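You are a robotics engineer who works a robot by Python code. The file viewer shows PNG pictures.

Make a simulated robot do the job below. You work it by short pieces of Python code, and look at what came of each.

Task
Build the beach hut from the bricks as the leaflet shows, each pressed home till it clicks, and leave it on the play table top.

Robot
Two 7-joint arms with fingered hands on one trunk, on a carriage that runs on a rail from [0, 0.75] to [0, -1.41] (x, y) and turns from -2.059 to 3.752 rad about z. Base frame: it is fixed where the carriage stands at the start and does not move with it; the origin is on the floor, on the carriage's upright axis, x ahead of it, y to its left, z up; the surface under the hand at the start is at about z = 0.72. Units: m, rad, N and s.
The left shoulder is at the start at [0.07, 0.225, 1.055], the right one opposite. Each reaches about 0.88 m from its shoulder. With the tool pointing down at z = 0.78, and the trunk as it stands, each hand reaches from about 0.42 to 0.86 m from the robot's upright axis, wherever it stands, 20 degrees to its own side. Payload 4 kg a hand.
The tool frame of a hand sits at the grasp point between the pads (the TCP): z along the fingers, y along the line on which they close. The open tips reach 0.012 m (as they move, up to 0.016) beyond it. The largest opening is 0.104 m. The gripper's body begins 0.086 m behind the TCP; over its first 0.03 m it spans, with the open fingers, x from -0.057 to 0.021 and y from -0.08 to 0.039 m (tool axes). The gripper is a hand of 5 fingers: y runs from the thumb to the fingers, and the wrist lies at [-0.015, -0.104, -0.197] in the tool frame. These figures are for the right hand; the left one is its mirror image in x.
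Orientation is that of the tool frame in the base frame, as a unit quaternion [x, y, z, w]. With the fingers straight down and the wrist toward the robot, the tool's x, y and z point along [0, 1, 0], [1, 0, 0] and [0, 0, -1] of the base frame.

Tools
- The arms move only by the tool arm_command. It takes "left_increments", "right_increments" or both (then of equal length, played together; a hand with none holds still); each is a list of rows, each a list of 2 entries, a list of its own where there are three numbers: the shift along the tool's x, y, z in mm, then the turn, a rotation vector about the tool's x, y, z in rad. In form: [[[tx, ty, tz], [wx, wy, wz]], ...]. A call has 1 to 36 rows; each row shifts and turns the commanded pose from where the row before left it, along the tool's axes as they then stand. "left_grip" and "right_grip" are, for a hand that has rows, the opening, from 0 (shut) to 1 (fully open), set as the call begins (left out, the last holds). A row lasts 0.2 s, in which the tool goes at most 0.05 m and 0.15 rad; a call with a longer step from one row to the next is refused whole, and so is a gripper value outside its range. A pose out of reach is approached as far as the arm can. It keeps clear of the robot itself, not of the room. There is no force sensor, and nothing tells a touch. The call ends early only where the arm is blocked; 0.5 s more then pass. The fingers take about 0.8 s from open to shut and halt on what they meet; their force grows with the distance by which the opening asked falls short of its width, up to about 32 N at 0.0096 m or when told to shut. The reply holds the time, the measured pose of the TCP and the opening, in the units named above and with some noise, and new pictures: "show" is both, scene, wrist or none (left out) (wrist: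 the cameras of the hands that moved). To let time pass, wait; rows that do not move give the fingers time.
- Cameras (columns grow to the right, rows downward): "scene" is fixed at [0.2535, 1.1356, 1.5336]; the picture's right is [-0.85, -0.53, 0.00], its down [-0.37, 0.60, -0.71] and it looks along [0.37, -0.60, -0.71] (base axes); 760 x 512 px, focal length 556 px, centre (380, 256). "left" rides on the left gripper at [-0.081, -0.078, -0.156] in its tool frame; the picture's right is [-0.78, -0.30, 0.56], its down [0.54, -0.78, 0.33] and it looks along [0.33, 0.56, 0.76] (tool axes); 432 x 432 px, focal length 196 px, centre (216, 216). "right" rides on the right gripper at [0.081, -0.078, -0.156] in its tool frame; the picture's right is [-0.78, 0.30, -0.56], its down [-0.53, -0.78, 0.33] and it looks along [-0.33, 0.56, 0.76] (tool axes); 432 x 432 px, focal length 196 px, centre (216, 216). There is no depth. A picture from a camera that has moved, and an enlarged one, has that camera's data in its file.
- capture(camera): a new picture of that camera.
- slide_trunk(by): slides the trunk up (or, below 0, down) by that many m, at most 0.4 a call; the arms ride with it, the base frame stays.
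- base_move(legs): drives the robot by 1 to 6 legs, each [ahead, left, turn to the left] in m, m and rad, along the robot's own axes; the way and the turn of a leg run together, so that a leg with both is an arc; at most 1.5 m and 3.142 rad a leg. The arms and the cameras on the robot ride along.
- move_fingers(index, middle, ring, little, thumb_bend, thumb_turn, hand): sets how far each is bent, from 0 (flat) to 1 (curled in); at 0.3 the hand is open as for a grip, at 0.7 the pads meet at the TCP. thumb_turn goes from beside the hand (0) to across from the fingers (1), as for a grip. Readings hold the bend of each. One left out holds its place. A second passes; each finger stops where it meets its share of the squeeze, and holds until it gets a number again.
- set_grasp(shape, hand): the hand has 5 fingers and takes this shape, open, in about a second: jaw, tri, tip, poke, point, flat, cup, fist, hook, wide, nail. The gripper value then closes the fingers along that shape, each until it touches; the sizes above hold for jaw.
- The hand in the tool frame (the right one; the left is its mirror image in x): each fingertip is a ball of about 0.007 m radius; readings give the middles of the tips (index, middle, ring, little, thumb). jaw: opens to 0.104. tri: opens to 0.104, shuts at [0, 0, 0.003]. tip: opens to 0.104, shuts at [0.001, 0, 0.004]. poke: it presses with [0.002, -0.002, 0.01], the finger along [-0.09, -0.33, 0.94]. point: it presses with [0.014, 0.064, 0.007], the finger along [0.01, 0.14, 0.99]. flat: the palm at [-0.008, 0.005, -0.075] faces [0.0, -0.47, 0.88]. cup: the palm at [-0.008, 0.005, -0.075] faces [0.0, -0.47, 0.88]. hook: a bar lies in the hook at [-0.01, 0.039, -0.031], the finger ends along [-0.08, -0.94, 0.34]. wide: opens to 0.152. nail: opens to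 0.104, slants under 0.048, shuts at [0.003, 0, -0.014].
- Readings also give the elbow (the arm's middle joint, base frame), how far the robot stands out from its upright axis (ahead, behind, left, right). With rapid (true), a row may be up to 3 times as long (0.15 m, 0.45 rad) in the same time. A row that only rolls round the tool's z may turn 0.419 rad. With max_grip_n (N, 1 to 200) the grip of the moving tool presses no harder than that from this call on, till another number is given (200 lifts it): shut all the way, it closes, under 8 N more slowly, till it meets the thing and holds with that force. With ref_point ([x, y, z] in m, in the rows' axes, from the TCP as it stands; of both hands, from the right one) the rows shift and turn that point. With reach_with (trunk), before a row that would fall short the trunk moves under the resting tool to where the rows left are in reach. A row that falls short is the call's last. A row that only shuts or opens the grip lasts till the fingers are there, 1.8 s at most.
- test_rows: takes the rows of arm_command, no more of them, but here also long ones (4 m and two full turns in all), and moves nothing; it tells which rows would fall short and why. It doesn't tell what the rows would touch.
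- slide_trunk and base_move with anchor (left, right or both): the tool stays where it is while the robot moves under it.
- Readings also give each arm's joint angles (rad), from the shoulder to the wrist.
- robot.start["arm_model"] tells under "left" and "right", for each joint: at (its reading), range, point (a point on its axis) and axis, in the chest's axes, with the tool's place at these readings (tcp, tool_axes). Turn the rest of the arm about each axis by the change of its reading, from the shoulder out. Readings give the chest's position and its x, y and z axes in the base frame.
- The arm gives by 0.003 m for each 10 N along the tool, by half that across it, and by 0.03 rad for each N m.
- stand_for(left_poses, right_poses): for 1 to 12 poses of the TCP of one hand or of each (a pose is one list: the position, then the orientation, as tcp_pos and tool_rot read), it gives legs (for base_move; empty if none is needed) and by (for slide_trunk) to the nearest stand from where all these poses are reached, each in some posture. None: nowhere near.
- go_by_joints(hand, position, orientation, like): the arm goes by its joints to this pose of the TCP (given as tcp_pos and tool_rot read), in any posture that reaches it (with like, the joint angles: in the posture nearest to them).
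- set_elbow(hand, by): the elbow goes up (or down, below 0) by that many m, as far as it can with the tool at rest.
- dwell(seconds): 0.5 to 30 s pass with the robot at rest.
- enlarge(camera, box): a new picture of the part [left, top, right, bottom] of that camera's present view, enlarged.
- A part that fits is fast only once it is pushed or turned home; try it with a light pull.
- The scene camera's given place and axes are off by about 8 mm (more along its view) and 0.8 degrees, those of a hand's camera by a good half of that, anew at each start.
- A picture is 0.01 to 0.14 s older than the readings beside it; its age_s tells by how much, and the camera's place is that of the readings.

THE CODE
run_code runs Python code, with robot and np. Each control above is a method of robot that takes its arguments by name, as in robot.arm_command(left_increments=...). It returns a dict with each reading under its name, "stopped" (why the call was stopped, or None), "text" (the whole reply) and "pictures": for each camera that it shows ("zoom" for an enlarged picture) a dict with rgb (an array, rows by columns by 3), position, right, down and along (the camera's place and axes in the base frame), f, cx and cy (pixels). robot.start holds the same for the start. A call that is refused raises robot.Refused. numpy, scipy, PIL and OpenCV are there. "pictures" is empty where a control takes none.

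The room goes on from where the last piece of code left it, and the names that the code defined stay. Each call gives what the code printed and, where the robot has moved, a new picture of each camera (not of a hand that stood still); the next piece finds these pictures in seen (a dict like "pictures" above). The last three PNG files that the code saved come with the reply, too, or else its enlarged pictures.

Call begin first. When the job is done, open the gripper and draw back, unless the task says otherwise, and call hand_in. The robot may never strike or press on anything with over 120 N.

Request:
begin()

```text
The code runs in /workdir/runs/start0.
t: 0.0
left_tcp_pos: [0.3807, 0.4956, 0.9825]
left_tool_rot: [0.707, 0.707, 0.0, 0.0]
left_finger_gap: 0.1038
left_shape: jaw
left_bend: [0.3, 0.3, 0.3, 0.3, 0.3, 0.97]
left_fingertips: [[-0.0058, 0.0582, 0.0028], [0.0109, 0.0586, 0.0044], [0.0279, 0.0603, 0.0005], [0.0431, 0.0566, -0.0182], [-0.0007, -0.0584, 0.0015]]
left_joint angles: [-0.103, 1.169, 0.904, 2.063, 1.363, -1.805, 0.169]
left_elbow: [0.0699, 0.5425, 0.9384]
right_tcp_pos: [0.5702, 0.0157, 0.9865]
right_tool_rot: [0.707, 0.707, 0.0, 0.0]
right_finger_gap: 0.1037
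right_shape: jaw
right_bend: [0.3, 0.3, 0.3, 0.3, 0.3, 0.97]
right_fingertips: [[0.0063, 0.0577, 0.0037], [-0.0114, 0.059, 0.0042], [-0.0284, 0.059, 0.0002], [-0.0436, 0.0572, -0.0187], [0.0002, -0.059, 0.0018]]
right_joint angles: [1.649, 0.271, -1.281, 1.667, -2.108, 1.723, -1.868]
right_elbow: [0.4009, -0.2992, 1.0863]
trunk travel left (down, up): [-0.55, 0.39]
robot x, y, heading: [-0.0016, -0.001, -0.002]
stands out: [0.646, 0.228, 0.97, 1.63]
chest position: [0.001, -0.0007, 1.054]
chest axes: [[1.0, 0.0, 0.0], [0.0, 1.0, 0.0], [0.0, 0.0, 1.0]]
at 0 s; pictures: scene, right, left
```

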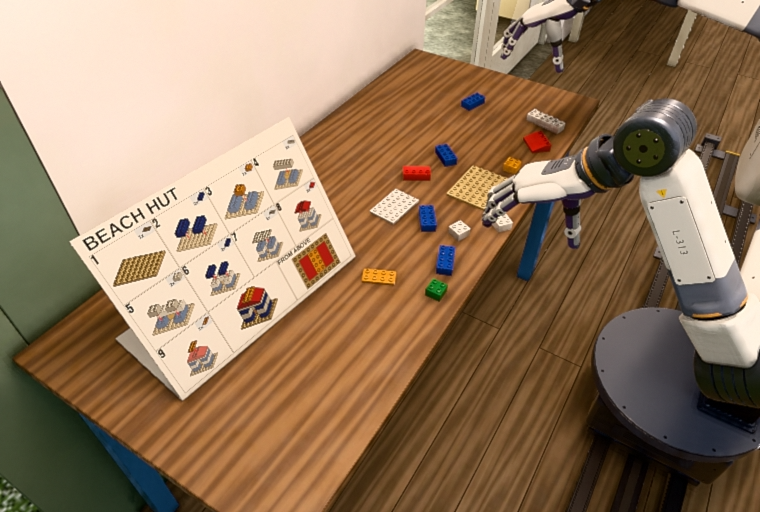

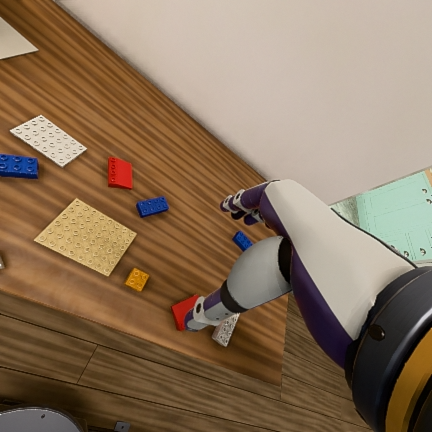

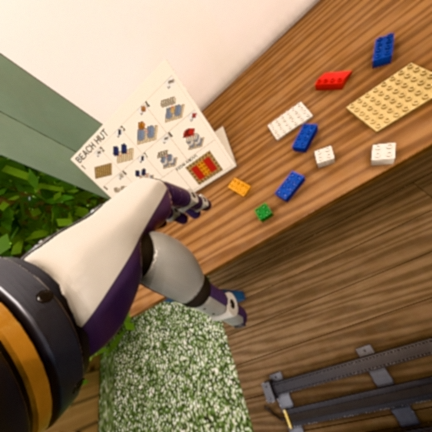

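```python
from PIL import Image
import cv2, json
print(robot.start.keys())
print(robot.start["arm_model"])
def sv(p,name):
    Image.fromarray(p['rgb']).save(name)
r=robot.enlarge(camera='scene',box=[60,110,370,410])
print(r['pictures']['zoom']['rgb'].shape, {k:v for k,v in r['pictures']['zoom'].items() if k!='rgb'})
r=robot.enlarge(camera='scene',box=[350,80,590,310])
```

```text
dict_keys(['stopped', 'text', 't', 'left_tcp_pos', 'left_tool_rot', 'left_finger_gap', 'left_shape', 'left_bend', 'left_fingertips', 'left_joint angles', 'left_elbow', 'right_tcp_pos', 'right_tool_rot', 'right_finger_gap', 'right_shape', 'right_bend', 'right_fingertips', 'right_joint angles', 'right_elbow', 'trunk travel left (down, up)', 'robot x, y, heading', 'stands out', 'chest position', 'chest axes', 'pictures', 'arm_model'])
{'left': {'at': [-0.10297, 1.16867, 0.90426, 2.06368, 1.36328, -1.80432, 0.16982], 'range': [[-1.15192, 2.96706], [-0.40143, 2.56563], [-2.56563, 2.56563], [0.03491, 2.51327], [-2.86234, 2.86234], [-2.00713, 2.00713], [-3.00197, 3.00197]], 'point': [[0.07, 0.155, 0.0], [0.07, 0.225, 0.0], [0.0659, 0.3189, -0.0397], [0.0701, 0.544, -0.1193], [0.1401, 0.5463, -0.0419], [0.2764, 0.5105, 0.1239], [0.3095, 0.5105, 0.08]], 'axis': [[0.0, -1.0, 0.0], [0.9947, 0.0, -0.1029], [0.0403, -0.9202, 0.3893], [0.7232, -0.242, -0.6468], [-0.6264, 0.1644, -0.762], [-0.1355, -0.9856, -0.1013], [-0.6018, 0.0007, 0.7986]], 'slides': [False, False, False, False, False, False, False], 'tcp': [0.3808, 0.4954, -0.0733], 'tool_axes': [[0.0005, 1.0, -0.0005], [1.0, -0.0005, 0.0], [0.0, -0.0005, -1.0]]}, 'right': {'at': [1.64899, 0.27088, -1.2816, 1.66714, -2.10801, 1.72334, -1.86837], 'range': [[-1.15192, 2.96706], [-0.40143, 2.56563], [-2.56563, 2.56563], [0.03491, 2.51327], [-2.86234, 2.86234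], [-2.00713, 2.00713], [-3.00197, 3.00197]], 'point': [[0.07, -0.155, 0.0], [0.07, -0.225, 0.0], [0.168, -0.2523, 0.0077], [0.4013, -0.2975, 0.0317], [0.4352, -0.2043, 0.064], [0.4656, 0.0013, 0.1283], [0.4987, 0.0013, 0.0844]], 'axis': [[0.0, -1.0, 0.0], [0.078, 0.0, -0.9969], [0.9606, -0.2676, 0.0752], [-0.1509, -0.2747, 0.9496], [0.14, 0.945, 0.2956], [-0.7636, 0.2931, -0.5754], [0.6018, 0.0, -0.7986]], 'slides': [False, False, False, False, False, False, False], 'tcp': [0.5701, 0.0163, -0.0689], 'tool_axes': [[0.0, 1.0, 0.0], [1.0, 0.0, 0.0], [0.0, 0.0, -1.0]]}}
(512, 760, 3) {'position': array([0.2535, 1.1356, 1.5336]), 'right': array([-0.8496, -0.5275,  0.    ]), 'down': array([-0.3733,  0.6013, -0.7065]), 'along': array([ 0.3726, -0.6002, -0.7077]), 'f': 949.7, 'cx': 648.5, 'cy': 249.2, 'age_s': 0.066}
at 0 s; pictures: 002_zoom.png, 003_zoom.png
```

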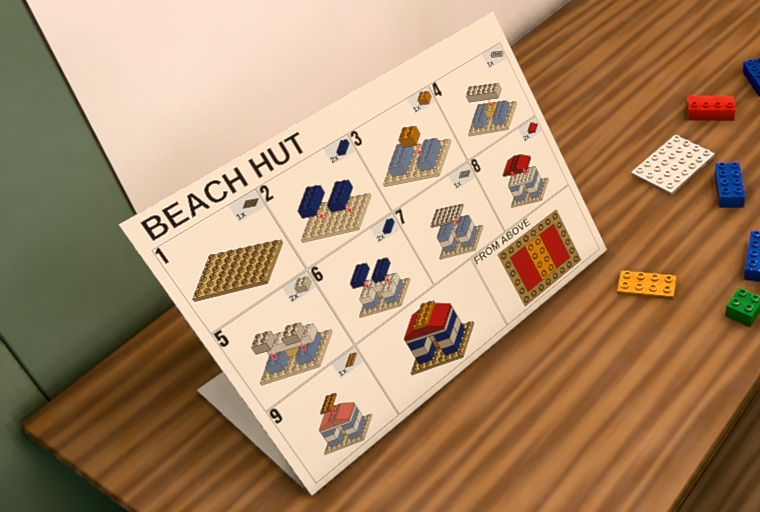

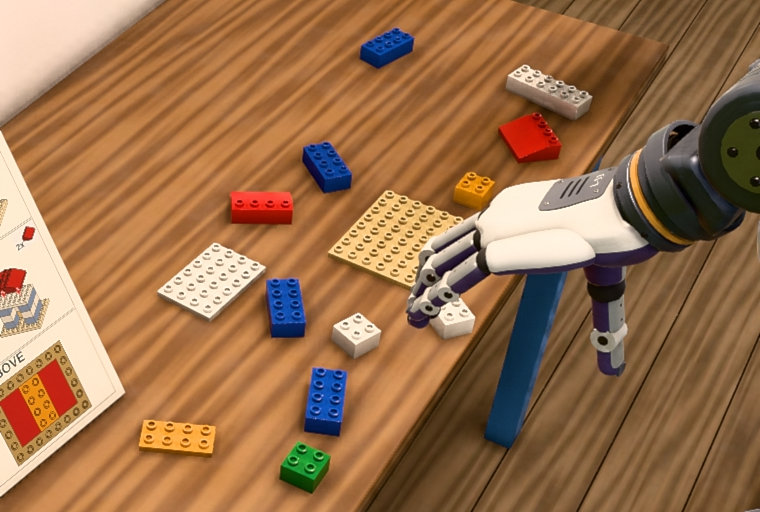

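```python
r=robot.enlarge(camera='scene',box=[85,200,225,300])
r=robot.enlarge(camera='scene',box=[200,135,325,230])
r=robot.enlarge(camera='scene',box=[130,255,260,350])
```

```text
at 0 s; pictures: 004_zoom.png, 005_zoom.png, 006_zoom.png
```

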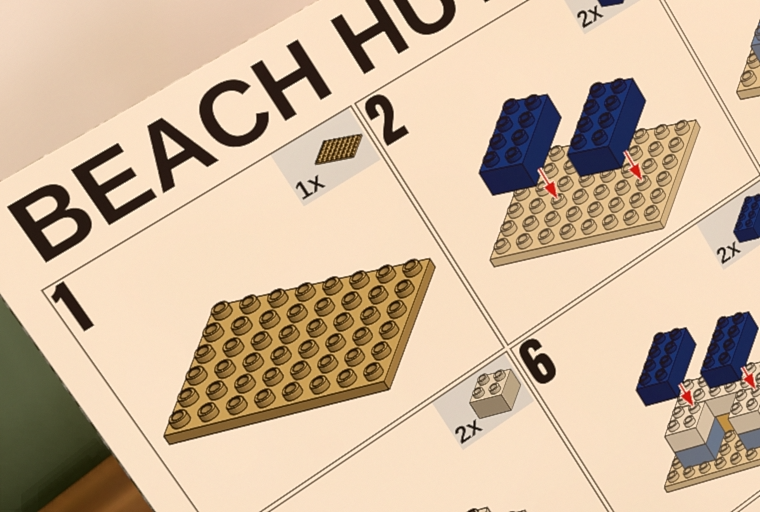

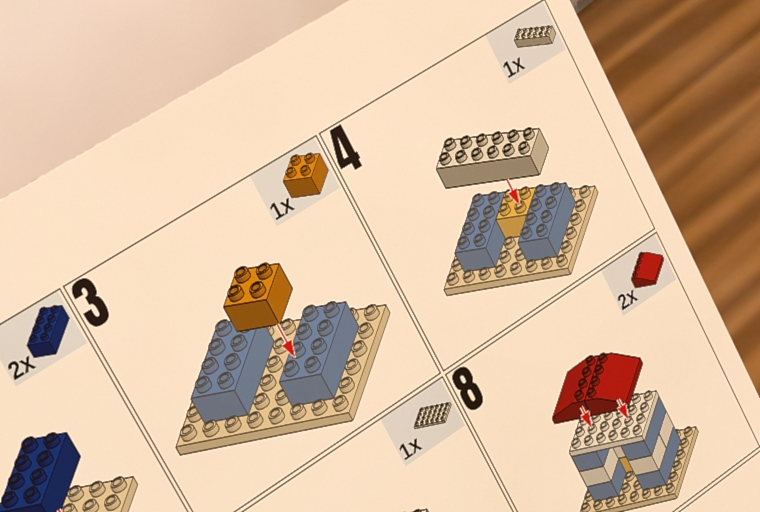

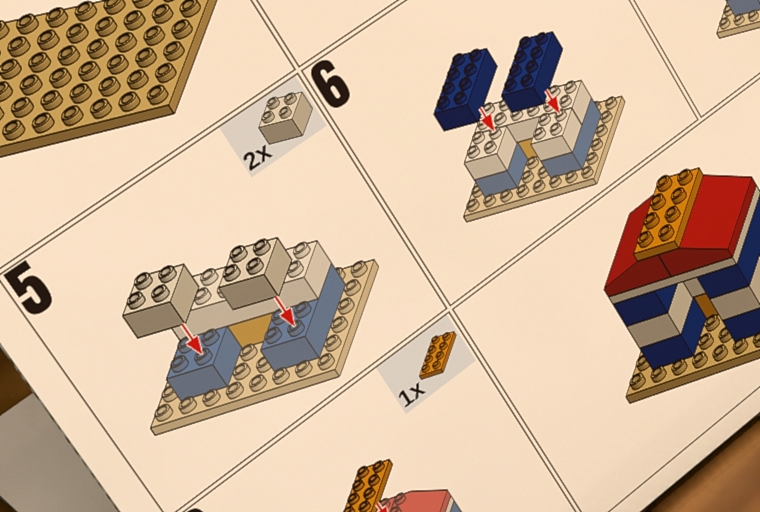

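```python
r=robot.enlarge(camera='scene',box=[225,180,350,270])
r=robot.enlarge(camera='scene',box=[160,290,290,385])
r=robot.enlarge(camera='scene',box=[230,230,355,330])
```

```text
at 0 s; pictures: 007_zoom.png, 008_zoom.png, 009_zoom.png
```

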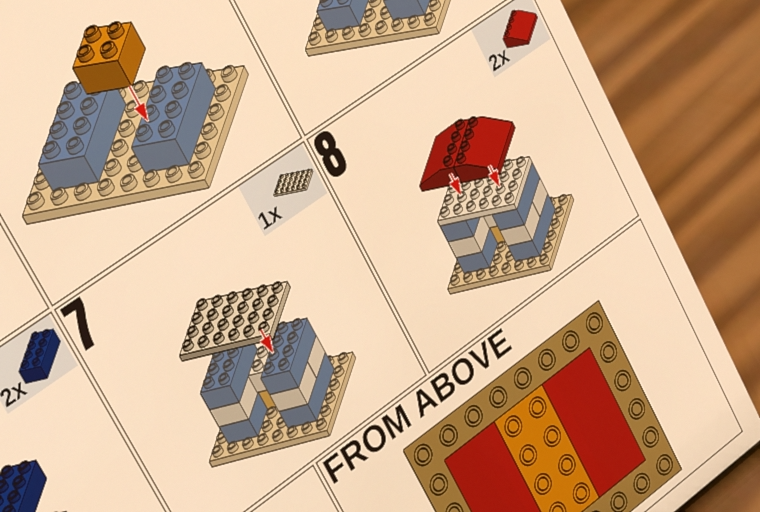

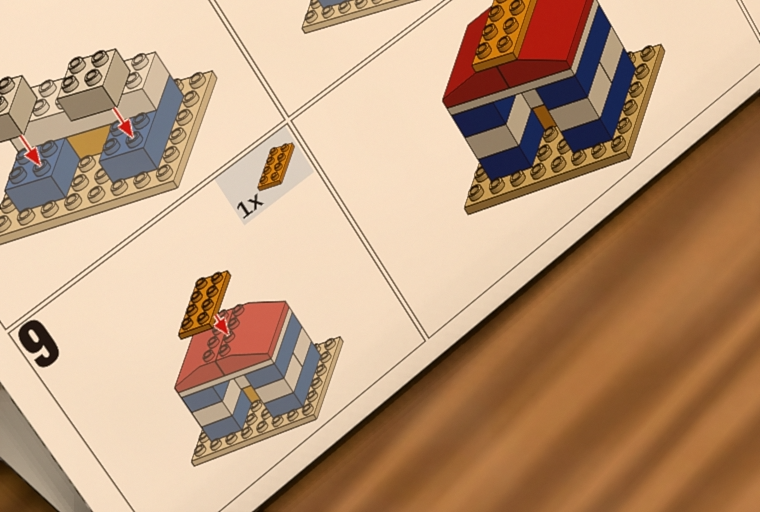

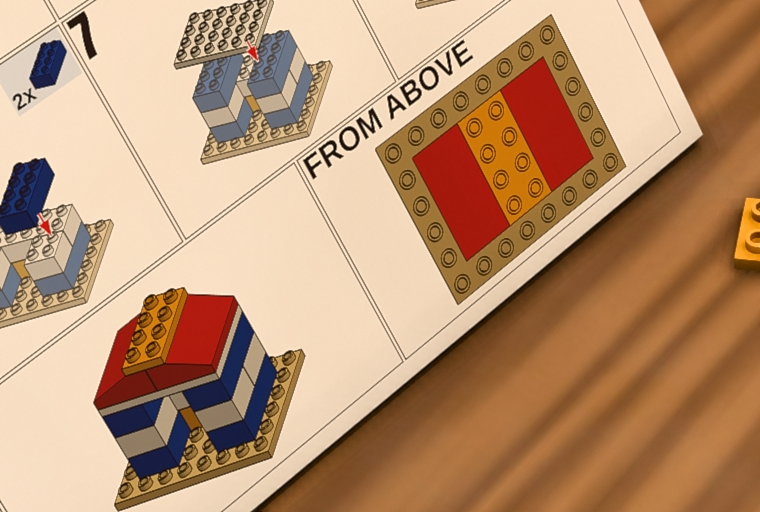

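```python
import time, os
from scipy.spatial.transform import Rotation as Rot
np.set_printoptions(precision=4,suppress=True,linewidth=160)
def ray(p,u,v):
    d=np.array(p['along'])+(u-p['cx'])/p['f']*np.array(p['right'])+(v-p['cy'])/p['f']*np.array(p['down'])
    return np.array(p['position']),d/np.linalg.norm(d)
def hit(p,u,v,z):
    o,d=ray(p,u,v); return o+d*(z-o[2])/d[2]
def proj(p,X):
    X=np.asarray(X,float)-np.array(p['position'])
    z=X@np.array(p['along'])
    return np.stack([p['cx']+p['f']*(X@np.array(p['right']))/z,p['cy']+p['f']*(X@np.array(p['down']))/z],-1)
S0=robot.start['pictures']['scene']
for n,(u,v,h) in dict(blueA=(473,99,.02),w26=(545,118,.02),redA=(537,140,.01),orange=(512,162,.02),blueB=(446,152,.02),redB=(417,170,.02),wplate=(395,205,.005),blueC=(428,215,.02),w22a=(459,227,.02),w22b=(504,219,.02),blueD=(445,257,.02),oplate=(379,275,.005),green=(436,287,.02),base1=(446,193,.005),base2=(474,166,.005),base3=(485,208,.005),
   t1=(417,48,0),t2=(598,100,0),t3=(326,511,0),t4=(14,358,0),lf1=(182,399,0),lf2=(355,258,0)).items():
    print(n,hit(S0,u,v,0.72+h))
print(robot.start['text'])
print(os.listdir('.'))
```

```text
blueA [ 0.7779 -0.2038  0.74  ]
w26 [ 0.5713 -0.2142  0.74  ]
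redA [ 0.5557 -0.1181  0.73  ]
orange [0.5693 0.0203 0.74  ]
blueB [0.7244 0.067  0.74  ]
redB [0.7491 0.1701 0.74  ]
wplate [0.7363 0.2936 0.725 ]
blueC [0.6491 0.3004 0.74  ]
w22a [0.5746 0.3    0.74  ]
w22b [0.5035 0.2255 0.74  ]
blueD [0.5587 0.396  0.74  ]
oplate [0.6528 0.4962 0.725 ]
green [0.5364 0.4772 0.74  ]
base1 [0.6581 0.1942 0.725 ]
base2 [0.6479 0.0639 0.725 ]
base3 [0.5592 0.1959 0.725 ]
t1 [ 1.0891 -0.4416  0.72  ]
t2 [ 0.4841 -0.4215  0.72  ]
t3 [0.4775 0.9199 0.72  ]
t4 [1.0921 0.9966 0.72  ]
lf1 [0.7832 0.8995 0.72  ]
lf2 [0.7225 0.4777 0.72  ]
t: 0.0
left_tcp_pos: [0.3807, 0.4956, 0.9825]
left_tool_rot: [0.707, 0.707, 0.0, 0.0]
left_finger_gap: 0.1038
left_shape: jaw
left_bend: [0.3, 0.3, 0.3, 0.3, 0.3, 0.97]
left_fingertips: [[-0.0058, 0.0582, 0.0028], [0.0109, 0.0586, 0.0044], [0.0279, 0.0603, 0.0005], [0.0431, 0.0566, -0.0182], [-0.0007, -0.0584, 0.0015]]
left_joint angles: [-0.103, 1.169, 0.904, 2.063, 1.363, -1.805, 0.169]
left_elbow: [0.0699, 0.5425, 0.9384]
right_tcp_pos: [0.5702, 0.0157, 0.9865]
right_tool_rot: [0.707, 0.707, 0.0, 0.0]
right_finger_gap: 0.1037
right_shape: jaw
right_bend: [0.3, 0.3, 0.3, 0.3, 0.3, 0.97]
right_fingertips: [[0.0063, 0.0577, 0.0037], [-0.0114, 0.059, 0.0042], [-0.0284, 0.059, 0.0002], [-0.0436, 0.0572, -0.0187], [0.0002, -0.059, 0.0018]]
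right_joint angles: [1.649, 0.271, -1.281, 1.667, -2.108, 1.723, -1.868]
right_elbow: [0.4009, -0.2992, 1.0863]
trunk travel left (down, up): [-0.55, 0.39]
robot x, y, heading: [-0.0016, -0.001, -0.002]
stands out: [0.646, 0.228, 0.97, 1.63]
chest position: [0.001, -0.0007, 1.054]
chest axes: [[1.0, 0.0, 0.0], [0.0, 1.0, 0.0], [0.0, 0.0, 1.0]]
['now.json', '.link', '.new', '.mark', '.shown', 'printed.txt', 'pics']
at 0 s; pictures: none, as the robot has not moved
```

```python
r=robot.enlarge(camera='scene',box=[360,160,487,245])
r=robot.enlarge(camera='right',box=[25,180,145,300])
print(r['pictures']['zoom']['rgb'].shape, {k:v for k,v in r['pictures']['zoom'].items() if k!='rgb'})
print(r.keys())
r=robot.enlarge(camera='scene',box=[350,230,477,315])
print(open('now.json').read()[:600]); print(os.listdir('pics'))
```

```text
(432, 432, 3) {'position': array([0.4925, 0.0964, 1.1425]), 'right': array([ 0.2965, -0.7766,  0.5559]), 'down': array([-0.7763, -0.535 , -0.3333]), 'along': array([ 0.5562, -0.3327, -0.7615]), 'f': 703.7, 'cx': 687.6, 'cy': 129.6, 'age_s': 0.046}
dict_keys(['stopped', 'text', '3.60 times; it has an f, cx and cy of its own', 'pictures'])
{"scene": "pics/001_scene", "right": "pics/001_right", "left": "pics/001_left"}
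['011_zoom.png', '001_scene.png', '001_right.png', '007_zoom.json', '012_zoom.json', '004_zoom.png', '008_zoom.png', '000_scene.png', '003_zoom.json', '005_zoom.png', '000_left.json', '001_right.json', '000_left.png', '002_zoom.json', '000_scene.json', '012_zoom.png', '011_zoom.json', '007_zoom.png', '010_zoom.json', '008_zoom.json', '009_zoom.png', '000_right.png', '001_left.png', '001_left.json', '006_zoom.json', '006_zoom.png', '004_zoom.json', '010_zoom.png', '003_zoom.png', '009_zoom.json', '002_zoom.png', '005_zoom.json', '001_scene.json', '000_right.json']
at 0 s; pictures: 010_zoom.png, 011_zoom.png, 012_zoom.png
```

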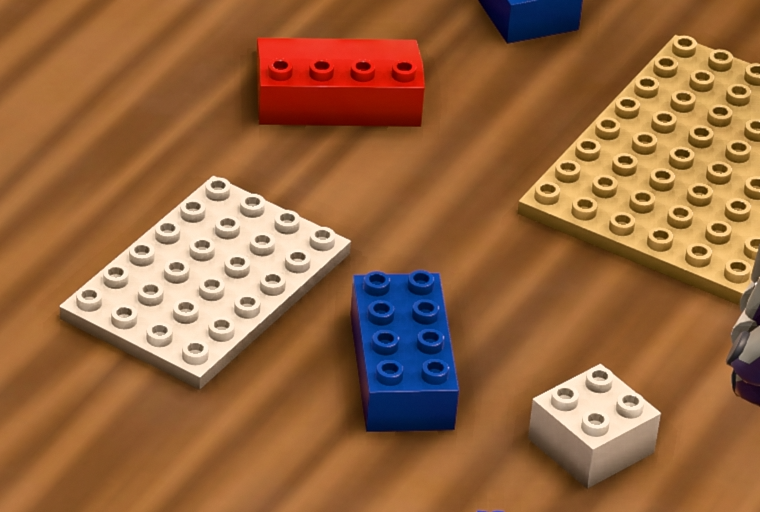

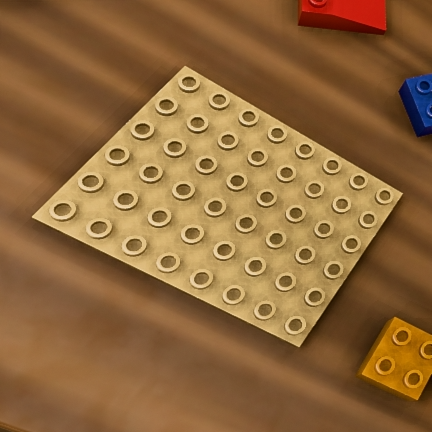

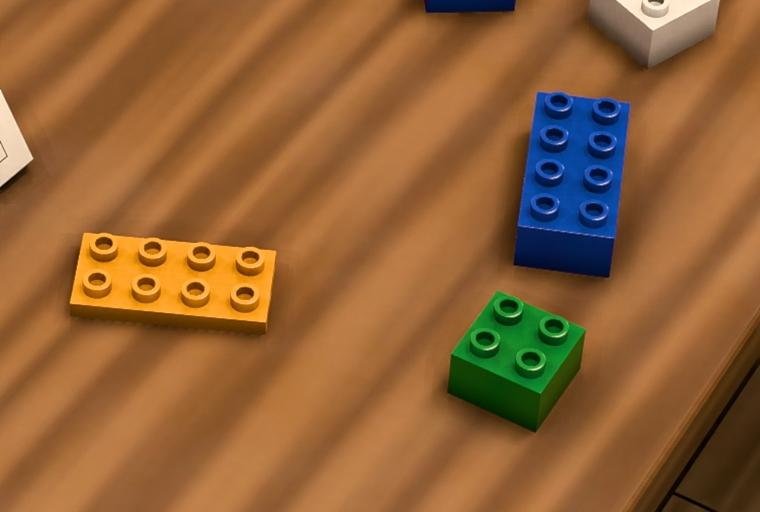

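```python
P=[];Q=[]
for i in range(8):
    r=robot.dwell(seconds=0.5)
    P.append(r['right_tcp_pos']);Q.append(r['right_tool_rot'])
print(np.array(P),np.array(Q))
print(r['text'])
print(r['right_tool_rot'], type(r['right_tool_rot']))
for i in range(4):
    r=robot.capture(camera='right'); p=r['pictures']['right']; print(r.keys(),p['position'],p['along'],p['right'],p['f'],p['cx'])
print(r['text'])
for i in range(3):
    r=robot.enlarge(camera='right',box=[25,180,145,300]); p=r['pictures']['zoom']; print(p['position'],p['along'],p['right'],p['f'],p['cx'])
print(r['text'])
```

```text
[[0.5702 0.0158 0.9864]
 [0.5702 0.0158 0.9865]
 [0.5702 0.0157 0.9865]
 [0.5702 0.0157 0.9865]
 [0.5702 0.0157 0.9865]
 [0.5702 0.0157 0.9865]
 [0.5702 0.0157 0.9865]
 [0.5702 0.0157 0.9865]] [[0.707 0.707 0.    0.   ]
 [0.707 0.707 0.    0.   ]
 [0.707 0.707 0.    0.   ]
 [0.707 0.707 0.    0.   ]
 [0.707 0.707 0.    0.   ]
 [0.707 0.707 0.    0.   ]
 [0.707 0.707 0.    0.   ]
 [0.707 0.707 0.    0.   ]]
t: 4.1
left_tcp_pos: [0.3807, 0.4956, 0.9825]
left_tool_rot: [0.707, 0.707, 0.0, 0.0]
left_finger_gap: 0.1038
left_shape: jaw
left_bend: [0.3, 0.3, 0.3, 0.3, 0.3, 0.97]
left_fingertips: [[-0.0058, 0.0582, 0.0028], [0.0109, 0.0586, 0.0044], [0.0279, 0.0603, 0.0005], [0.0431, 0.0566, -0.0182], [-0.0007, -0.0584, 0.0015]]
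left_joint angles: [-0.103, 1.169, 0.904, 2.063, 1.363, -1.805, 0.169]
left_elbow: [0.0699, 0.5425, 0.9384]
right_tcp_pos: [0.5702, 0.0157, 0.9865]
right_tool_rot: [0.707, 0.707, 0.0, 0.0]
right_finger_gap: 0.1037
right_shape: jaw
right_bend: [0.3, 0.3, 0.3, 0.3, 0.3, 0.97]
right_fingertips: [[0.0063, 0.0577, 0.0037], [-0.0114, 0.059, 0.0042], [-0.0284, 0.059, 0.0002], [-0.0436, 0.0572, -0.0187], [0.0002, -0.059, 0.0018]]
right_joint angles: [1.649, 0.271, -1.281, 1.667, -2.108, 1.723, -1.868]
right_elbow: [0.4038, -0.2999, 1.0878]
trunk travel left (down, up): [-0.55, 0.39]
robot x, y, heading: [-0.0016, -0.001, -0.002]
stands out: [0.646, 0.228, 0.97, 1.63]
chest position: [0.001, -0.0007, 1.054]
chest axes: [[1.0, 0.0, 0.0], [0.0, 1.0, 0.0], [0.0, 0.0, 1.0]]
[0.707, 0.707, 0.0, 0.0] <class 'list'>
dict_keys(['stopped', 'text', 'taken', 'pictures']) [0.4925 0.0964 1.1425] [ 0.5562 -0.3327 -0.7615] [ 0.2965 -0.7766  0.5559] 195.5 216.0
dict_keys(['stopped', 'text', 'taken', 'pictures']) [0.4925 0.0964 1.1425] [ 0.5562 -0.3327 -0.7615] [ 0.2965 -0.7766  0.5559] 195.5 216.0
dict_keys(['stopped', 'text', 'taken', 'pictures']) [0.4925 0.0964 1.1425] [ 0.5562 -0.3327 -0.7615] [ 0.2965 -0.7766  0.5559] 195.5 216.0
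dict_keys(['stopped', 'text', 'taken', 'pictures']) [0.4925 0.0964 1.1425] [ 0.5562 -0.3327 -0.7615] [ 0.2965 -0.7766  0.5559] 195.5 216.0
taken
[0.4925 0.0964 1.1425] [ 0.5562 -0.3327 -0.7615] [ 0.2965 -0.7766  0.5559] 703.7 687.6
[0.4925 0.0964 1.1425] [ 0.5562 -0.3327 -0.7615] [ 0.2965 -0.7766  0.5559] 703.7 687.6
[0.4925 0.0964 1.1425] [ 0.5562 -0.3327 -0.7615] [ 0.2965 -0.7766  0.5559] 703.7 687.6
3.60 times; it has an f, cx and cy of its own
at 4 s; pictures: scene, 025_zoom.png, 026_zoom.png, 027_zoom.png
```

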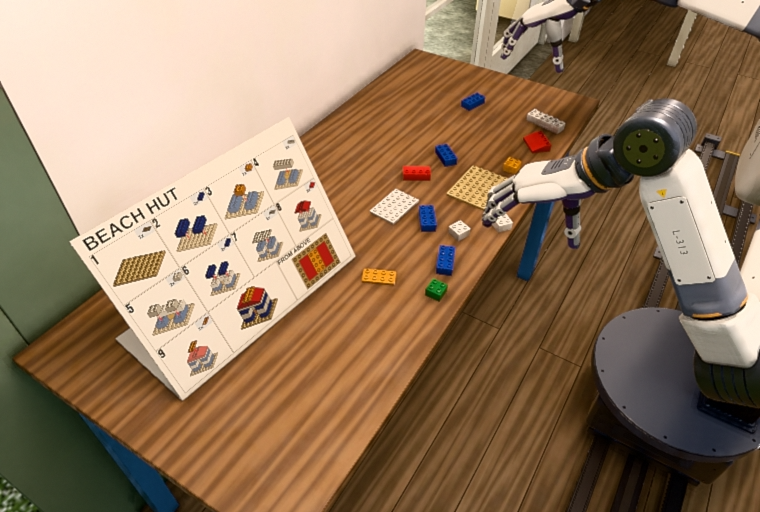

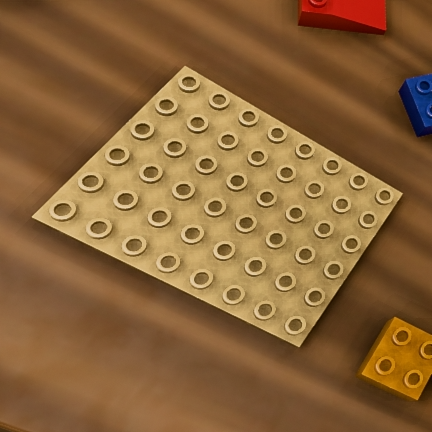

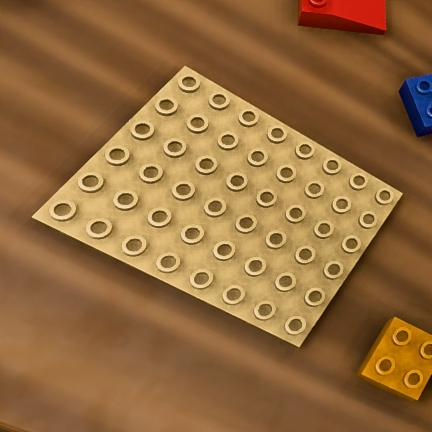

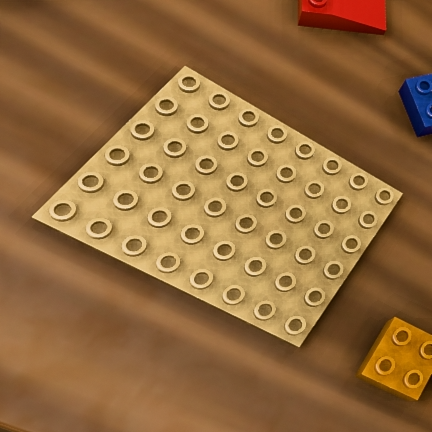

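```python
lib1=r'''
import numpy as np, cv2, time, pickle
from PIL import Image
from scipy.spatial.transform import Rotation as Rot
R0=np.array([[0,1,0],[1,0,0],[0,0,-1.]])
def Rz(d): return Rot.from_euler('z',d,degrees=True).as_matrix()
def Rx(d): return Rot.from_euler('x',d,degrees=True).as_matrix()
def Ry(d): return Rot.from_euler('y',d,degrees=True).as_matrix()
def TT(p,R=None):
    T=np.eye(4); T[:3,3]=p
    if R is not None: T[:3,:3]=R
    return T
def inv(T): return np.linalg.inv(T)
def dT(x): return TT(x[:3],Rot.from_rotvec(x[3:6]).as_matrix())
def vec(T): return np.r_[T[:3,3],Rot.from_matrix(T[:3,:3]).as_rotvec()]
def ap(T,X): return np.asarray(X,float)@T[:3,:3].T+T[:3,3]
def down(p,yaw=0): return TT(p,Rz(yaw)@R0)
def meas(h,r=None):
    r=r or LAST['r']
    return TT(r[h+'_tcp_pos'],Rot.from_quat(r[h+'_tool_rot']).as_matrix())
def pz(T):
    "pos mm, yaw and tilt in deg of a tool pose"
    e=Rot.from_matrix(T[:3,:3]@R0.T).as_euler('ZYX',degrees=True)
    return "[%.1f %.1f %.1f] yaw %.2f tilt y %.2f x %.2f"%(*(T[:3,3]*1e3),*e)
def pb(T):
    e=Rot.from_matrix(T[:3,:3]).as_euler('ZYX',degrees=True)
    return "[%.2f %.2f %.2f] yaw %.2f tilt y %.2f x %.2f"%(*(T[:3,3]*1e3),*e)
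def rows_to(A,B,step=0.03,rstep=0.11,n=None):
    d=B[:3,3]-A[:3,3]; w=Rot.from_matrix(A[:3,:3].T@B[:3,:3]).as_rotvec()
    n=n or max(1,int(np.ceil(max(np.linalg.norm(d)/step,np.linalg.norm(w)/rstep)-1e-9)))
    rows=[];R=A[:3,:3].copy()
    for i in range(n):
        rows.append([list(map(float,R.T@d/n*1e3)),list(map(float,w/n))]); R=R@Rot.from_rotvec(w/n).as_matrix()
    return rows
ZERO=[[0.,0.,0.],[0.,0.,0.]]
def upd(r):
    LAST['r']=r
    if r.get('stopped'): print('STOPPED:',r['stopped'])
    return r
class Stop(Exception): pass
def move(h,B,step=0.03,rstep=0.11,grip=None,force=None,hold=0,n=None,quiet=True,ok=False):
    Bs=B if isinstance(B,list) else [B]
    rows=[];A=CMD[h]
    for b in Bs: rows+=rows_to(A,b,step,rstep,n); A=b
    rows+=[ZERO]*hold
    while rows:
        kw={h+'_increments':rows[:36]}; rows=rows[36:]
        if grip is not None: kw[h+'_grip']=float(grip)
        if force is not None: kw['max_grip_n']=force
        r=upd(robot.arm_command(**kw))
        if r.get('stopped'):
            print('cmd',pz(Bs[-1]),'\nmeas',pz(meas(h)))
            CMD[h]=meas(h)
            if ok: return r
            raise Stop(r['stopped'])
    CMD[h]=Bs[-1].copy()
    if not quiet: st(h)
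    return r
def st(h):
    r=LAST['r']
    print(h,'cmd',pz(CMD[h]),'| meas',pz(meas(h)),'gap',r[h+'_finger_gap'],'t',r['t'])
def shifted(T,d):
    T=T.copy(); T[:3,3]+=np.array(d,float); return T
def rel(h,d,**k): return move(h,shifted(CMD[h],d),**k)
def grip(h,g,force=None,n=1):
    return move(h,CMD[h],grip=g,force=force,hold=n-1)
def test(h,Bs):
    Bs=Bs if isinstance(Bs,list) else [Bs]
    rows=[];A=CMD[h]
    for b in Bs: rows+=rows_to(A,b,0.05,0.14); A=b
    if len(rows)>36:
        rows=[];A=CMD[h]
        for b in Bs: rows+=rows_to(A,b,0.3,0.6); A=b
    return robot.test_rows(**{h+'_increments':rows})['text']
def tips(h): return np.array(LAST['r'][h+'_fingertips'])
'''
open('lib1.py','w').write(lib1); exec(lib1)
LAST={}; upd(robot.dwell(seconds=0.5))
CMD={h:down(meas(h)[:3,3]) for h in ('left','right')}
for yaw in (-120,-90,-60,-30,0,30,60,90,120,150):
    print('R',yaw,test('right',down([0.6,0.13,0.76],yaw)))
for yaw in (-150,-120,-90,-60,-30,0,30,60,90,120):
    print('L',yaw,test('left',down([0.6,0.13,0.76],yaw)))
```

```text
R -120 right hand would fall short: row 10, 11, 12, 13, 14, 15 (row 10: the arm would meet the robot's body; short by 0.006 m and 0.052 rad; no clear posture reaches the last pose from here; with reach_with the robot looks for a place from which the rows are in reach)
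right fingertips at the last pose, as now bent (base frame): [[0.576, 0.077, 0.757], [0.561, 0.085, 0.756], [0.546, 0.094, 0.76], [0.534, 0.103, 0.779], [0.629, 0.182, 0.758]]
R -90 right hand would fall short: row 10, 11, 12 (row 10: joint 2 at its end (1 is at the shoulder); short by 0.02 m and 0.122 rad; no clear posture reaches the last pose from here; it does with the tool turned by [0.367, -0.367, 0.0] rad about the base axes; with reach_with the robot looks for a place from which the rows are in reach)
right fingertips at the last pose, as now bent (base frame): [[0.606, 0.073, 0.756], [0.589, 0.072, 0.755], [0.572, 0.072, 0.759], [0.557, 0.074, 0.778], [0.6, 0.19, 0.757]]
R -60 right hand would fall short: row 8 (row 8: the arm can't take that pose from this posture; short by 0.021 m and 0.087 rad; no clear posture reaches the last pose from here; it does with the tool turned by [0.244, -0.07, 0.0] rad about the base axes; with reach_with the robot looks for a place from which the rows are in reach)
right fingertips at the last pose, as now bent (base frame): [[0.634, 0.083, 0.757], [0.62, 0.074, 0.756], [0.605, 0.066, 0.76], [0.591, 0.06, 0.779], [0.57, 0.182, 0.758]]
R -30 every row is in reach
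right fingertips at the last pose, as now bent (base frame): [[0.653, 0.107, 0.756], [0.646, 0.092, 0.755], [0.637, 0.077, 0.759], [0.628, 0.065, 0.778], [0.549, 0.16, 0.757]]
R 0 every row is in reach
right fingertips at the last pose, as now bent (base frame): [[0.658, 0.137, 0.756], [0.659, 0.12, 0.755], [0.659, 0.103, 0.759], [0.657, 0.088, 0.778], [0.541, 0.131, 0.757]]
R 30 every row is in reach
right fingertips at the last pose, as now bent (base frame): [[0.647, 0.165, 0.756], [0.657, 0.151, 0.755], [0.665, 0.136, 0.759], [0.671, 0.122, 0.778], [0.549, 0.101, 0.757]]
R 60 every row is in reach
right fingertips at the last pose, as now bent (base frame): [[0.624, 0.184, 0.757], [0.639, 0.176, 0.756], [0.654, 0.168, 0.76], [0.666, 0.159, 0.779], [0.57, 0.08, 0.758]]
R 90 right hand would fall short: row 9, 10, 11, 12 (row 9: joint 7 at its end (1 is at the shoulder); short by 0.02 m and 0.122 rad; another posture of the arm reaches the last pose; with reach_with the robot looks for a place from which the rows are in reach)
right fingertips at the last pose, as now bent (base frame): [[0.594, 0.189, 0.756], [0.611, 0.19, 0.755], [0.628, 0.19, 0.759], [0.643, 0.188, 0.778], [0.6, 0.072, 0.757]]
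R 120 right hand would fall short: row 8, 9, 10, 11, 12, 13, 14, 15 (row 8: joint 7 at its end (1 is at the shoulder); short by 0.007 m and 0.07 rad; another posture of the arm reaches the last pose; with reach_with the robot looks for a place from which the rows are in reach)
right fingertips at the last pose, as now bent (base frame): [[0.566, 0.178, 0.757], [0.58, 0.187, 0.756], [0.594, 0.196, 0.76], [0.608, 0.202, 0.779], [0.629, 0.08, 0.758]]
R 150 right hand would fall short: row 8, 9, 10, 11, 12, 13, 14, 15, 16, 17, 18, 19 (row 8: joint 7 at its end (1 is at the shoulder); short by 0.005 m and 0.052 rad; no clear posture reaches the last pose from here; it does with the tool turned by [0.14, -0.506, 0.0] rad about the base axes; with reach_with the robot looks for a place from which the rows are in reach)
right fingertips at the last pose, as now bent (base frame): [[0.547, 0.154, 0.757], [0.554, 0.17, 0.756], [0.563, 0.184, 0.76], [0.572, 0.196, 0.779], [0.651, 0.101, 0.758]]
L -150 every row is in reach
left fingertips at the last pose, as now bent (base frame): [[0.547, 0.106, 0.757], [0.555, 0.091, 0.756], [0.562, 0.076, 0.76], [0.572, 0.064, 0.779], [0.651, 0.159, 0.758]]
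L -120 every row is in reach
left fingertips at the last pose, as now bent (base frame): [[0.566, 0.082, 0.757], [0.58, 0.073, 0.756], [0.594, 0.064, 0.76], [0.609, 0.059, 0.779], [0.63, 0.181, 0.758]]
L -90 every row is in reach
left fingertips at the last pose, as now bent (base frame): [[0.594, 0.072, 0.757], [0.611, 0.071, 0.756], [0.628, 0.07, 0.76], [0.643, 0.073, 0.779], [0.6, 0.189, 0.758]]
L -60 every row is in reach
left fingertips at the last pose, as now bent (base frame): [[0.624, 0.076, 0.757], [0.639, 0.084, 0.756], [0.654, 0.091, 0.76], [0.666, 0.102, 0.779], [0.57, 0.181, 0.758]]
L -30 every row is in reach
left fingertips at the last pose, as now bent (base frame): [[0.647, 0.095, 0.757], [0.656, 0.109, 0.756], [0.666, 0.124, 0.76], [0.671, 0.138, 0.779], [0.549, 0.159, 0.758]]
L 0 every row is in reach
left fingertips at the last pose, as now bent (base frame): [[0.658, 0.123, 0.756], [0.659, 0.14, 0.755], [0.66, 0.157, 0.759], [0.657, 0.172, 0.778], [0.541, 0.129, 0.757]]
L 30 every row is in reach
left fingertips at the last pose, as now bent (base frame): [[0.653, 0.153, 0.757], [0.645, 0.169, 0.756], [0.638, 0.184, 0.76], [0.628, 0.195, 0.779], [0.549, 0.1, 0.758]]
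L 60 left hand would fall short: row 10 (row 10: the arm would meet the other arm; short by 0.012 m and 0.035 rad; the last pose is in reach with the trunk moved by 0.05 m; with reach_with the robot looks for a place from which the rows are in reach)
left fingertips at the last pose, as now bent (base frame): [[0.634, 0.177, 0.757], [0.62, 0.186, 0.756], [0.606, 0.196, 0.76], [0.591, 0.2, 0.779], [0.57, 0.079, 0.758]]
L 90 every row is in reach
left fingertips at the last pose, as now bent (base frame): [[0.606, 0.188, 0.757], [0.589, 0.189, 0.756], [0.572, 0.19, 0.76], [0.557, 0.187, 0.779], [0.6, 0.071, 0.758]]
L 120 left hand would fall short: row 14, 15 (row 14: the arm would meet the other arm; short by 0.015 m and 0.07 rad; the last pose is in reach with the trunk moved by 0.05 m; with reach_with the robot looks for a place from which the rows are in reach)
left fingertips at the last pose, as now bent (base frame): [[0.576, 0.183, 0.757], [0.561, 0.175, 0.756], [0.546, 0.167, 0.76], [0.534, 0.157, 0.779], [0.629, 0.078, 0.758]]
at 5 s; pictures: scene
```

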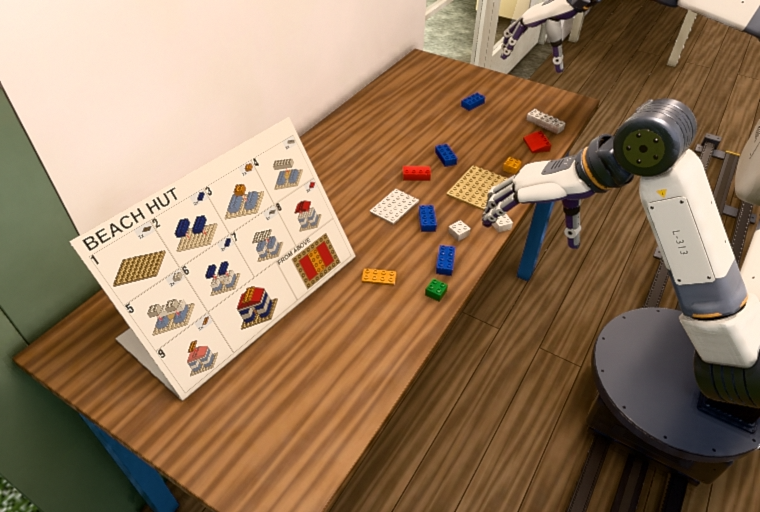

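```python
lib2=r'''
from scipy.optimize import least_squares, minimize
from scipy.ndimage import map_coordinates
SIZE={'scene':(760,512),'left':(432,432),'right':(432,432)}
F0={'scene':556.0,'left':195.5,'right':195.5}
def camT(p):
    R=np.c_[p['right'],p['down'],p['along']]; U,_,V=np.linalg.svd(R)
    return TT(p['position'],U@V)
class View:
    def __init__(s,cam,p):
        s.cam=cam; s.img=np.array(p['rgb']); s.G=camT(p); s.f=p['f']; s.cx=p['cx']; s.cy=p['cy']; s._g={}
        s.rd=LAST['r'].copy(); s.rd.pop('pictures',None)
    def T(s,cal=None): return s.G@dT((cal or CAL)[s.cam])
    def proj(s,X,cal=None):
        Y=ap(inv(s.T(cal)),X)
        return np.stack([s.cx+s.f*Y[...,0]/Y[...,2]-.5,s.cy+s.f*Y[...,1]/Y[...,2]-.5],-1)
    def ray(s,u,v):
        T=s.T(); d=T[:3,:3]@np.array([(u+.5-s.cx)/s.f,(v+.5-s.cy)/s.f,1]); return T[:3,3],d/np.linalg.norm(d)
    def hit(s,u,v,z):
        o,d=s.ray(u,v); return o+d*(z-o[2])/d[2]
    def grad(s,sig):
        if sig not in s._g:
            I=np.sqrt(s.img.astype(np.float32)+4)*16
            I=cv2.GaussianBlur(I,(0,0),sig)
            gx=cv2.Sobel(I,cv2.CV_32F,1,0,ksize=3)/8; gy=cv2.Sobel(I,cv2.CV_32F,0,1,ksize=3)/8
            s._g[sig]=np.dstack([(gx*gx).sum(2),(gx*gy).sum(2),(gy*gy).sum(2)])
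        return s._g[sig]
    def resp(s,sig,uv,n):
        J=s.grad(sig); sh=uv.shape[:-1]; u=uv.reshape(-1,2)
        v=np.stack([map_coordinates(J[...,k],[u[:,1],u[:,0]],order=1,mode='constant') for k in range(3)],-1).reshape(*sh,3)
        return np.sqrt(np.maximum(v[...,0]*n[...,0]**2+2*v[...,1]*n[...,0]*n[...,1]+v[...,2]*n[...,1]**2,0))
def cap(cam): return View(cam,robot.capture(camera=cam)['pictures'][cam])
def zoombox(cam,box): return View(cam,robot.enlarge(camera=cam,box=[float(b) for b in box])['pictures']['zoom'])
def look(cam,X,rad=0.05,maxz=6,full=None):
    "enlarged picture about point(s) X"
    v=full or cap(cam); W,H=SIZE[cam]; X=np.atleast_2d(X)
    pts=np.concatenate([X+d for d in np.r_[np.eye(3),-np.eye(3)]*rad])
    uv=v.proj(pts)+.5; lo=uv.min(0); hi=uv.max(0); c=(lo+hi)/2
    z=max(1,min(maxz,W/(hi[0]-lo[0]),H/(hi[1]-lo[1])))
    w,h=W/z,H/z; c=np.clip(c,[w/2,h/2],[W-w/2,H-h/2])
    return zoombox(cam,[round(c[0]-w/2),round(c[1]-h/2),round(c[0]+w/2),round(c[1]+h/2)])
def tri(obs):
    A=np.zeros((3,3));b=np.zeros(3)
    for v,u,w in obs:
        o,d=v.ray(u,w); M=np.eye(3)-np.outer(d,d); A+=M; b+=M@o
    return np.linalg.solve(A,b)
# bricks: frame at the middle of the bottom face, x along nx
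def hgt(k,g=None): g=g or GEO; return g['hp'] if k[2]=='p' else g['hb']
def studs(k,g=None):
    g=g or GEO; nx,ny,t=k
    xs=(np.arange(nx)-(nx-1)/2)*g['P']; ys=(np.arange(ny)-(ny-1)/2)*g['P']
    if t=='s': ys=ys[-1:]
    return np.array([[x,y,hgt(k,g)] for x in xs for y in ys])
def prof(k,g=None):
    g=g or GEO; b=k[1]*g['P']/2-g['gap']; H=hgt(k,g)
    if k[2]=='s': return [(-b,0),(b,0),(b,H),(b-g['P']+g['gap'],H),(-b,g['lip'])]
    return [(-b,0),(b,0),(b,H),(-b,H)]
def model(k,g=None,na=16,ds=0.003,bottom=True):
    "points, tangents, class (0 top edge,1 upright,2 bottom,3 outer ring,4 inner ring)"
    g=g or GEO; a=k[0]*g['P']/2-g['gap']; pr=prof(k,g); X=[];Tn=[];C=[]
    a0=k[0]*.008; pr0=prof(k,GEO0)
    def seg(p,q,L,c):
        p=np.array(p);q=np.array(q);n=max(2,int(L/ds))
        for t in (np.arange(n)+.5)/n: X.append(p+(q-p)*t);Tn.append((q-p)/np.linalg.norm(q-p));C.append(c)
    for i,(y,z) in enumerate(pr):
        seg((-a,y,z),(a,y,z),2*a0,2 if z==0 else 0)
        y2,z2=pr[(i+1)%len(pr)]; L=np.linalg.norm(np.subtract(pr0[i],pr0[(i+1)%len(pr)]))
        for sx in(-a,a): seg((sx,y,z),(sx,y2,z2),L,2 if z==z2==0 else (1 if y==y2 else 0))
    th=np.arange(na)*2*np.pi/na
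    for s in studs(k,g):
        for r,c,sk in((g['ro'],3,1),(g['ri'],4,1)):
            for t in th[::sk]:
                X.append(s+[r*np.cos(t),r*np.sin(t),g['hs']]);Tn.append([-np.sin(t),np.cos(t),0]);C.append(c)
    X,Tn,C=np.array(X),np.array(Tn),np.array(C)
    m=np.ones(len(C),bool) if bottom else C!=2
    return X[m],Tn[m],C[m]
def blocked(k,T,X,o,eps=0.0002,dostuds=True):
    "is the sight line from X to o blocked by brick k at T"
    Ti=inv(T); X=ap(Ti,X); d=ap(Ti,o)-X; d/=np.linalg.norm(d,axis=1)[:,None]
    a=k[0]*GEO['P']/2-GEO['gap']; pr=prof(k); pl=[((1,0,0),a),((-1,0,0),a)]
    for i,(y,z) in enumerate(pr):
        y2,z2=pr[(i+1)%len(pr)]; n=np.array([0,z2-z,-(y2-y)]); n/=np.linalg.norm(n); pl.append((n,n[1]*y+n[2]*z))
    t0=np.zeros(len(X)); t1=np.full(len(X),9.)
    for n,c in pl:
        n=np.array(n,float); nd=d@n; num=c-eps-X@n; nd=np.where(abs(nd)<1e-9,1e-9,nd); t=num/nd
        t1=np.where(nd>0,np.minimum(t1,t),t1); t0=np.where(nd<0,np.maximum(t0,t),t0)
    B=t1>t0
    if dostuds:
        S=studs(k); H=hgt(k); dz=np.maximum(d[:,2],1e-6)
        ta=np.maximum((H-X[:,2])/dz,0); tb=(H+GEO['hs']-eps-X[:,2])/dz
        w=S[None,:,:2]-X[:,None,:2]; dd=(d[:,:2]**2).sum(1)+1e-12
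        t=np.clip((w*d[:,None,:2]).sum(2)/dd[:,None],ta[:,None],np.maximum(ta,tb)[:,None])
        B|=(tb>ta)&(np.linalg.norm(w-t[...,None]*d[:,None,:2],axis=2).min(1)<GEO['ro']+0.0003)
    return B
def vis(v,k,T,X,others=(),mask=None):
    o=v.T()[:3,3]; Xw=ap(T,X); m=~blocked(k,T,Xw,o)
    for k2,T2 in others: m&=~blocked(k2,T2,Xw,o,eps=-0.0003)
    uv=v.proj(Xw); H,W=v.img.shape[:2]
    m&=(uv[:,0]>3)&(uv[:,0]<W-4)&(uv[:,1]>3)&(uv[:,1]<H-4)&(ap(inv(v.T()),Xw)[:,2]>0.01)
    mk=getattr(v,'mask',None) if mask is None else mask
    if mk is not None:
        ij=np.clip(np.round(uv).astype(int),0,[W-1,H-1]); m&=mk[ij[:,1],ij[:,0]]
    return m
def pn(v,T,X,Tn):
    Xw=ap(T,X); uv=v.proj(Xw); t=v.proj(Xw+Tn@T[:3,:3].T*1e-4)-uv; t/=np.linalg.norm(t,axis=1)[:,None]+1e-12
    return uv,np.c_[-t[:,1],t[:,0]]
def mmpx(v,X): return ap(inv(v.T()),X)[2]/v.f*1e3
def match(v,T,X,Tn,rng,sig=0.8,thr=2.0):
    uv,n=pn(v,T,X,Tn); s=np.arange(-np.ceil(rng*2)-1,np.ceil(rng*2)+1.1)*.5
    R=v.resp(sig,uv[:,None,:]+s[None,:,None]*n[:,None,:],n[:,None,:])
    pk=np.zeros_like(R,bool); pk[:,1:-1]=(R[:,1:-1]>=R[:,:-2])&(R[:,1:-1]>R[:,2:])
    sc=np.where(pk,R*np.exp(-.5*(s/rng)**2),0); j=np.clip(sc.argmax(1),1,len(s)-2); i=np.arange(len(j))
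    ok=(sc[i,j]>0)&(R[i,j]>thr)
    # subpixel by a parabola one pixel wide
    q=uv+s[j][:,None]*n; a=v.resp(sig,q-n,n); c=v.resp(sig,q+n,n); b=R[i,j]
    off=np.clip(.5*(a-c)/np.minimum(a-2*b+c,-1e-6),-.6,.6)
    return q+off[:,None]*n,n,ok,np.sqrt(np.clip(b/8,0,1))
def search(views,k,T,others=(),sp=0.004,sr=4,dof=(0,1,5),it=5,N=150,sigs=None,seed=0):
    "coarse random search; dof in the brick's own axes"
    rg=np.random.default_rng(seed); X,Tn,C=model(k,na=8,ds=0.004); sc=np.zeros(6)
    for d in dof: sc[d]=sp if d<3 else np.radians(sr)
    for i in range(it):
        D=[]
        for v in views:
            m=vis(v,k,T,X,others)
            if m.sum()<5: continue
            sig=float(np.clip(round(sc[:3].max()*1e3/mmpx(v,T[:3,3])/4*2)/2,1,2.5))
            D.append((v,X[m],pn(v,T,X[m],Tn[m])[1],sig))
        cand=rg.normal(size=(N*(3 if i==0 else 1),6))*sc; cand[0]=0
        Ts=np.array([T@dT(c) for c in cand]); S=0
        for v,x,n,sig in D:
            Xw=np.einsum('kij,nj->kni',Ts[:,:3,:3],x)+Ts[:,None,:3,3]
            S=S+np.sqrt(v.resp(sig,v.proj(Xw),n[None])).mean(1)
        T=Ts[S.argmax()]; sc*=.5
    return T
def refine(views,k,T,others=(),dof=(0,1,2,3,4,5),rngs=(1.0,0.7,0.5,0.4),bottom=True,verbose=True,prior=None):
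    X,Tn,C=model(k,bottom=bottom); dof=list(dof)
    for rmm in rngs:
        D=[]
        for v in views:
            m=vis(v,k,T,X,others)
            if m.sum()<5: continue
            q,n,ok,w=match(v,T,X[m],Tn[m],max(1.2,rmm/mmpx(v,T[:3,3])))
            D.append((v,X[m][ok],q[ok],n[ok],w[ok],m.sum()))
        def f(x):
            y=np.zeros(6);y[dof]=x*1e-3;y[3:]*=20; T2=T@dT(y)
            return np.concatenate([((v.proj(ap(T2,x_))-q)*n).sum(1)*w for v,x_,q,n,w,_ in D]+[x*0.3])
        s=least_squares(f,np.zeros(len(dof)),loss='cauchy',f_scale=0.5)
        y=np.zeros(6);y[dof]=s.x*1e-3;y[3:]*=20; T=T@dT(y)
    if verbose:
        out=[]
        for v,x_,q,n,w,tot in D:
            e=((v.proj(ap(T,x_))-q)*n).sum(1); out.append('%s %d/%d med %.2f'%(v.cam,(abs(e)<1).sum(),tot,np.median(abs(e))))
        print('  fit',k,pb(T),'|','; '.join(out))
    return T
def overlay(v,items,scale=1,pts=None,others=()):
    im=cv2.resize(v.img,None,fx=scale,fy=scale,interpolation=cv2.INTER_CUBIC).copy()
    for i,(k,T) in enumerate(items):
        X,Tn,C=model(k,na=12,ds=0.0025); m=vis(v,k,T,X,[it for j,it in enumerate(items) if j!=i]+list(others))
        for u in (v.proj(ap(T,X[m]))+.5)*scale-.5:
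            cv2.circle(im,(int(round(u[0]*16)),int(round(u[1]*16))),12,(0,255,0),-1,cv2.LINE_AA,4)
    if pts is not None:
        for u in (v.proj(np.atleast_2d(pts))+.5)*scale-.5: cv2.drawMarker(im,(int(round(u[0])),int(round(u[1]))),(255,0,255),cv2.MARKER_CROSS,9,1)
    return im
def sheet(ims,name,cols=2):
    ims=[i.img if isinstance(i,View) else i for i in ims]
    rows=[ims[i:i+cols] for i in range(0,len(ims),cols)]
    W=max(sum(i.shape[1] for i in r) for r in rows); H=sum(max(i.shape[0] for i in r) for r in rows)
    out=np.zeros((H,W,3),np.uint8);y=0
    for r in rows:
        x=0
        for i in r: out[y:y+i.shape[0],x:x+i.shape[1]]=i; x+=i.shape[1]
        y+=max(i.shape[0] for i in r)
    Image.fromarray(out).save(name)
def init_from(v,k,T,X,uv,dof=(0,1,2,3,4,5)):
    dof=list(dof)
    def g(x): y=np.zeros(6);y[dof]=x;return T@dT(y)
    s=least_squares(lambda x:(v.proj(ap(g(x),X))-np.array(uv)).ravel(),np.zeros(len(dof)))
    return g(s.x),np.abs(s.fun).max()
'''
open('lib2.py','w').write(lib2); exec(lib2)
CAL={c:np.zeros(6) for c in SIZE}
GEO0=dict(P=0.016,hb=0.0192,hp=0.0064,hs=0.0042,ro=0.0047,ri=0.003,gap=0.0001,lip=0.0032); GEO=dict(GEO0)
KB=(8,6,'p')
v=zoombox('right',[25,180,145,300])
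for u in [(185,66),(403,193),(302,347),(33,217)]: print(v.hit(*u,0.7264))
T=TT([0.607,0.135,0.72],Rz(-94))
T,e=init_from(v,KB,T,np.array([[-.064,.048,.0064],[.064,.048,.0064],[.064,-.048,.0064],[-.064,-.048,.0064]]),[(185,66),(403,193),(302,347),(33,217)])
print(pb(T),e)
t=time.time();T=refine([v],KB,T);print(time.time()-t)
Tb=T
sheet([overlay(v,[(KB,T)],2)],'o.png')
```

```text
[0.6453 0.1957 0.7264]
[0.6424 0.0686 0.7264]
[0.5472 0.0703 0.7264]
[0.5504 0.198  0.7264]
[596.91 133.33 717.57] yaw -91.19 tilt y 0.66 x -0.91 0.5116080087401542
  fit (8, 6, 'p') [596.44 133.95 718.92] yaw -91.64 tilt y -0.42 x 0.23 | right 1625/1729 med 0.21
0.4645838737487793
at 5 s; pictures: o.png
```

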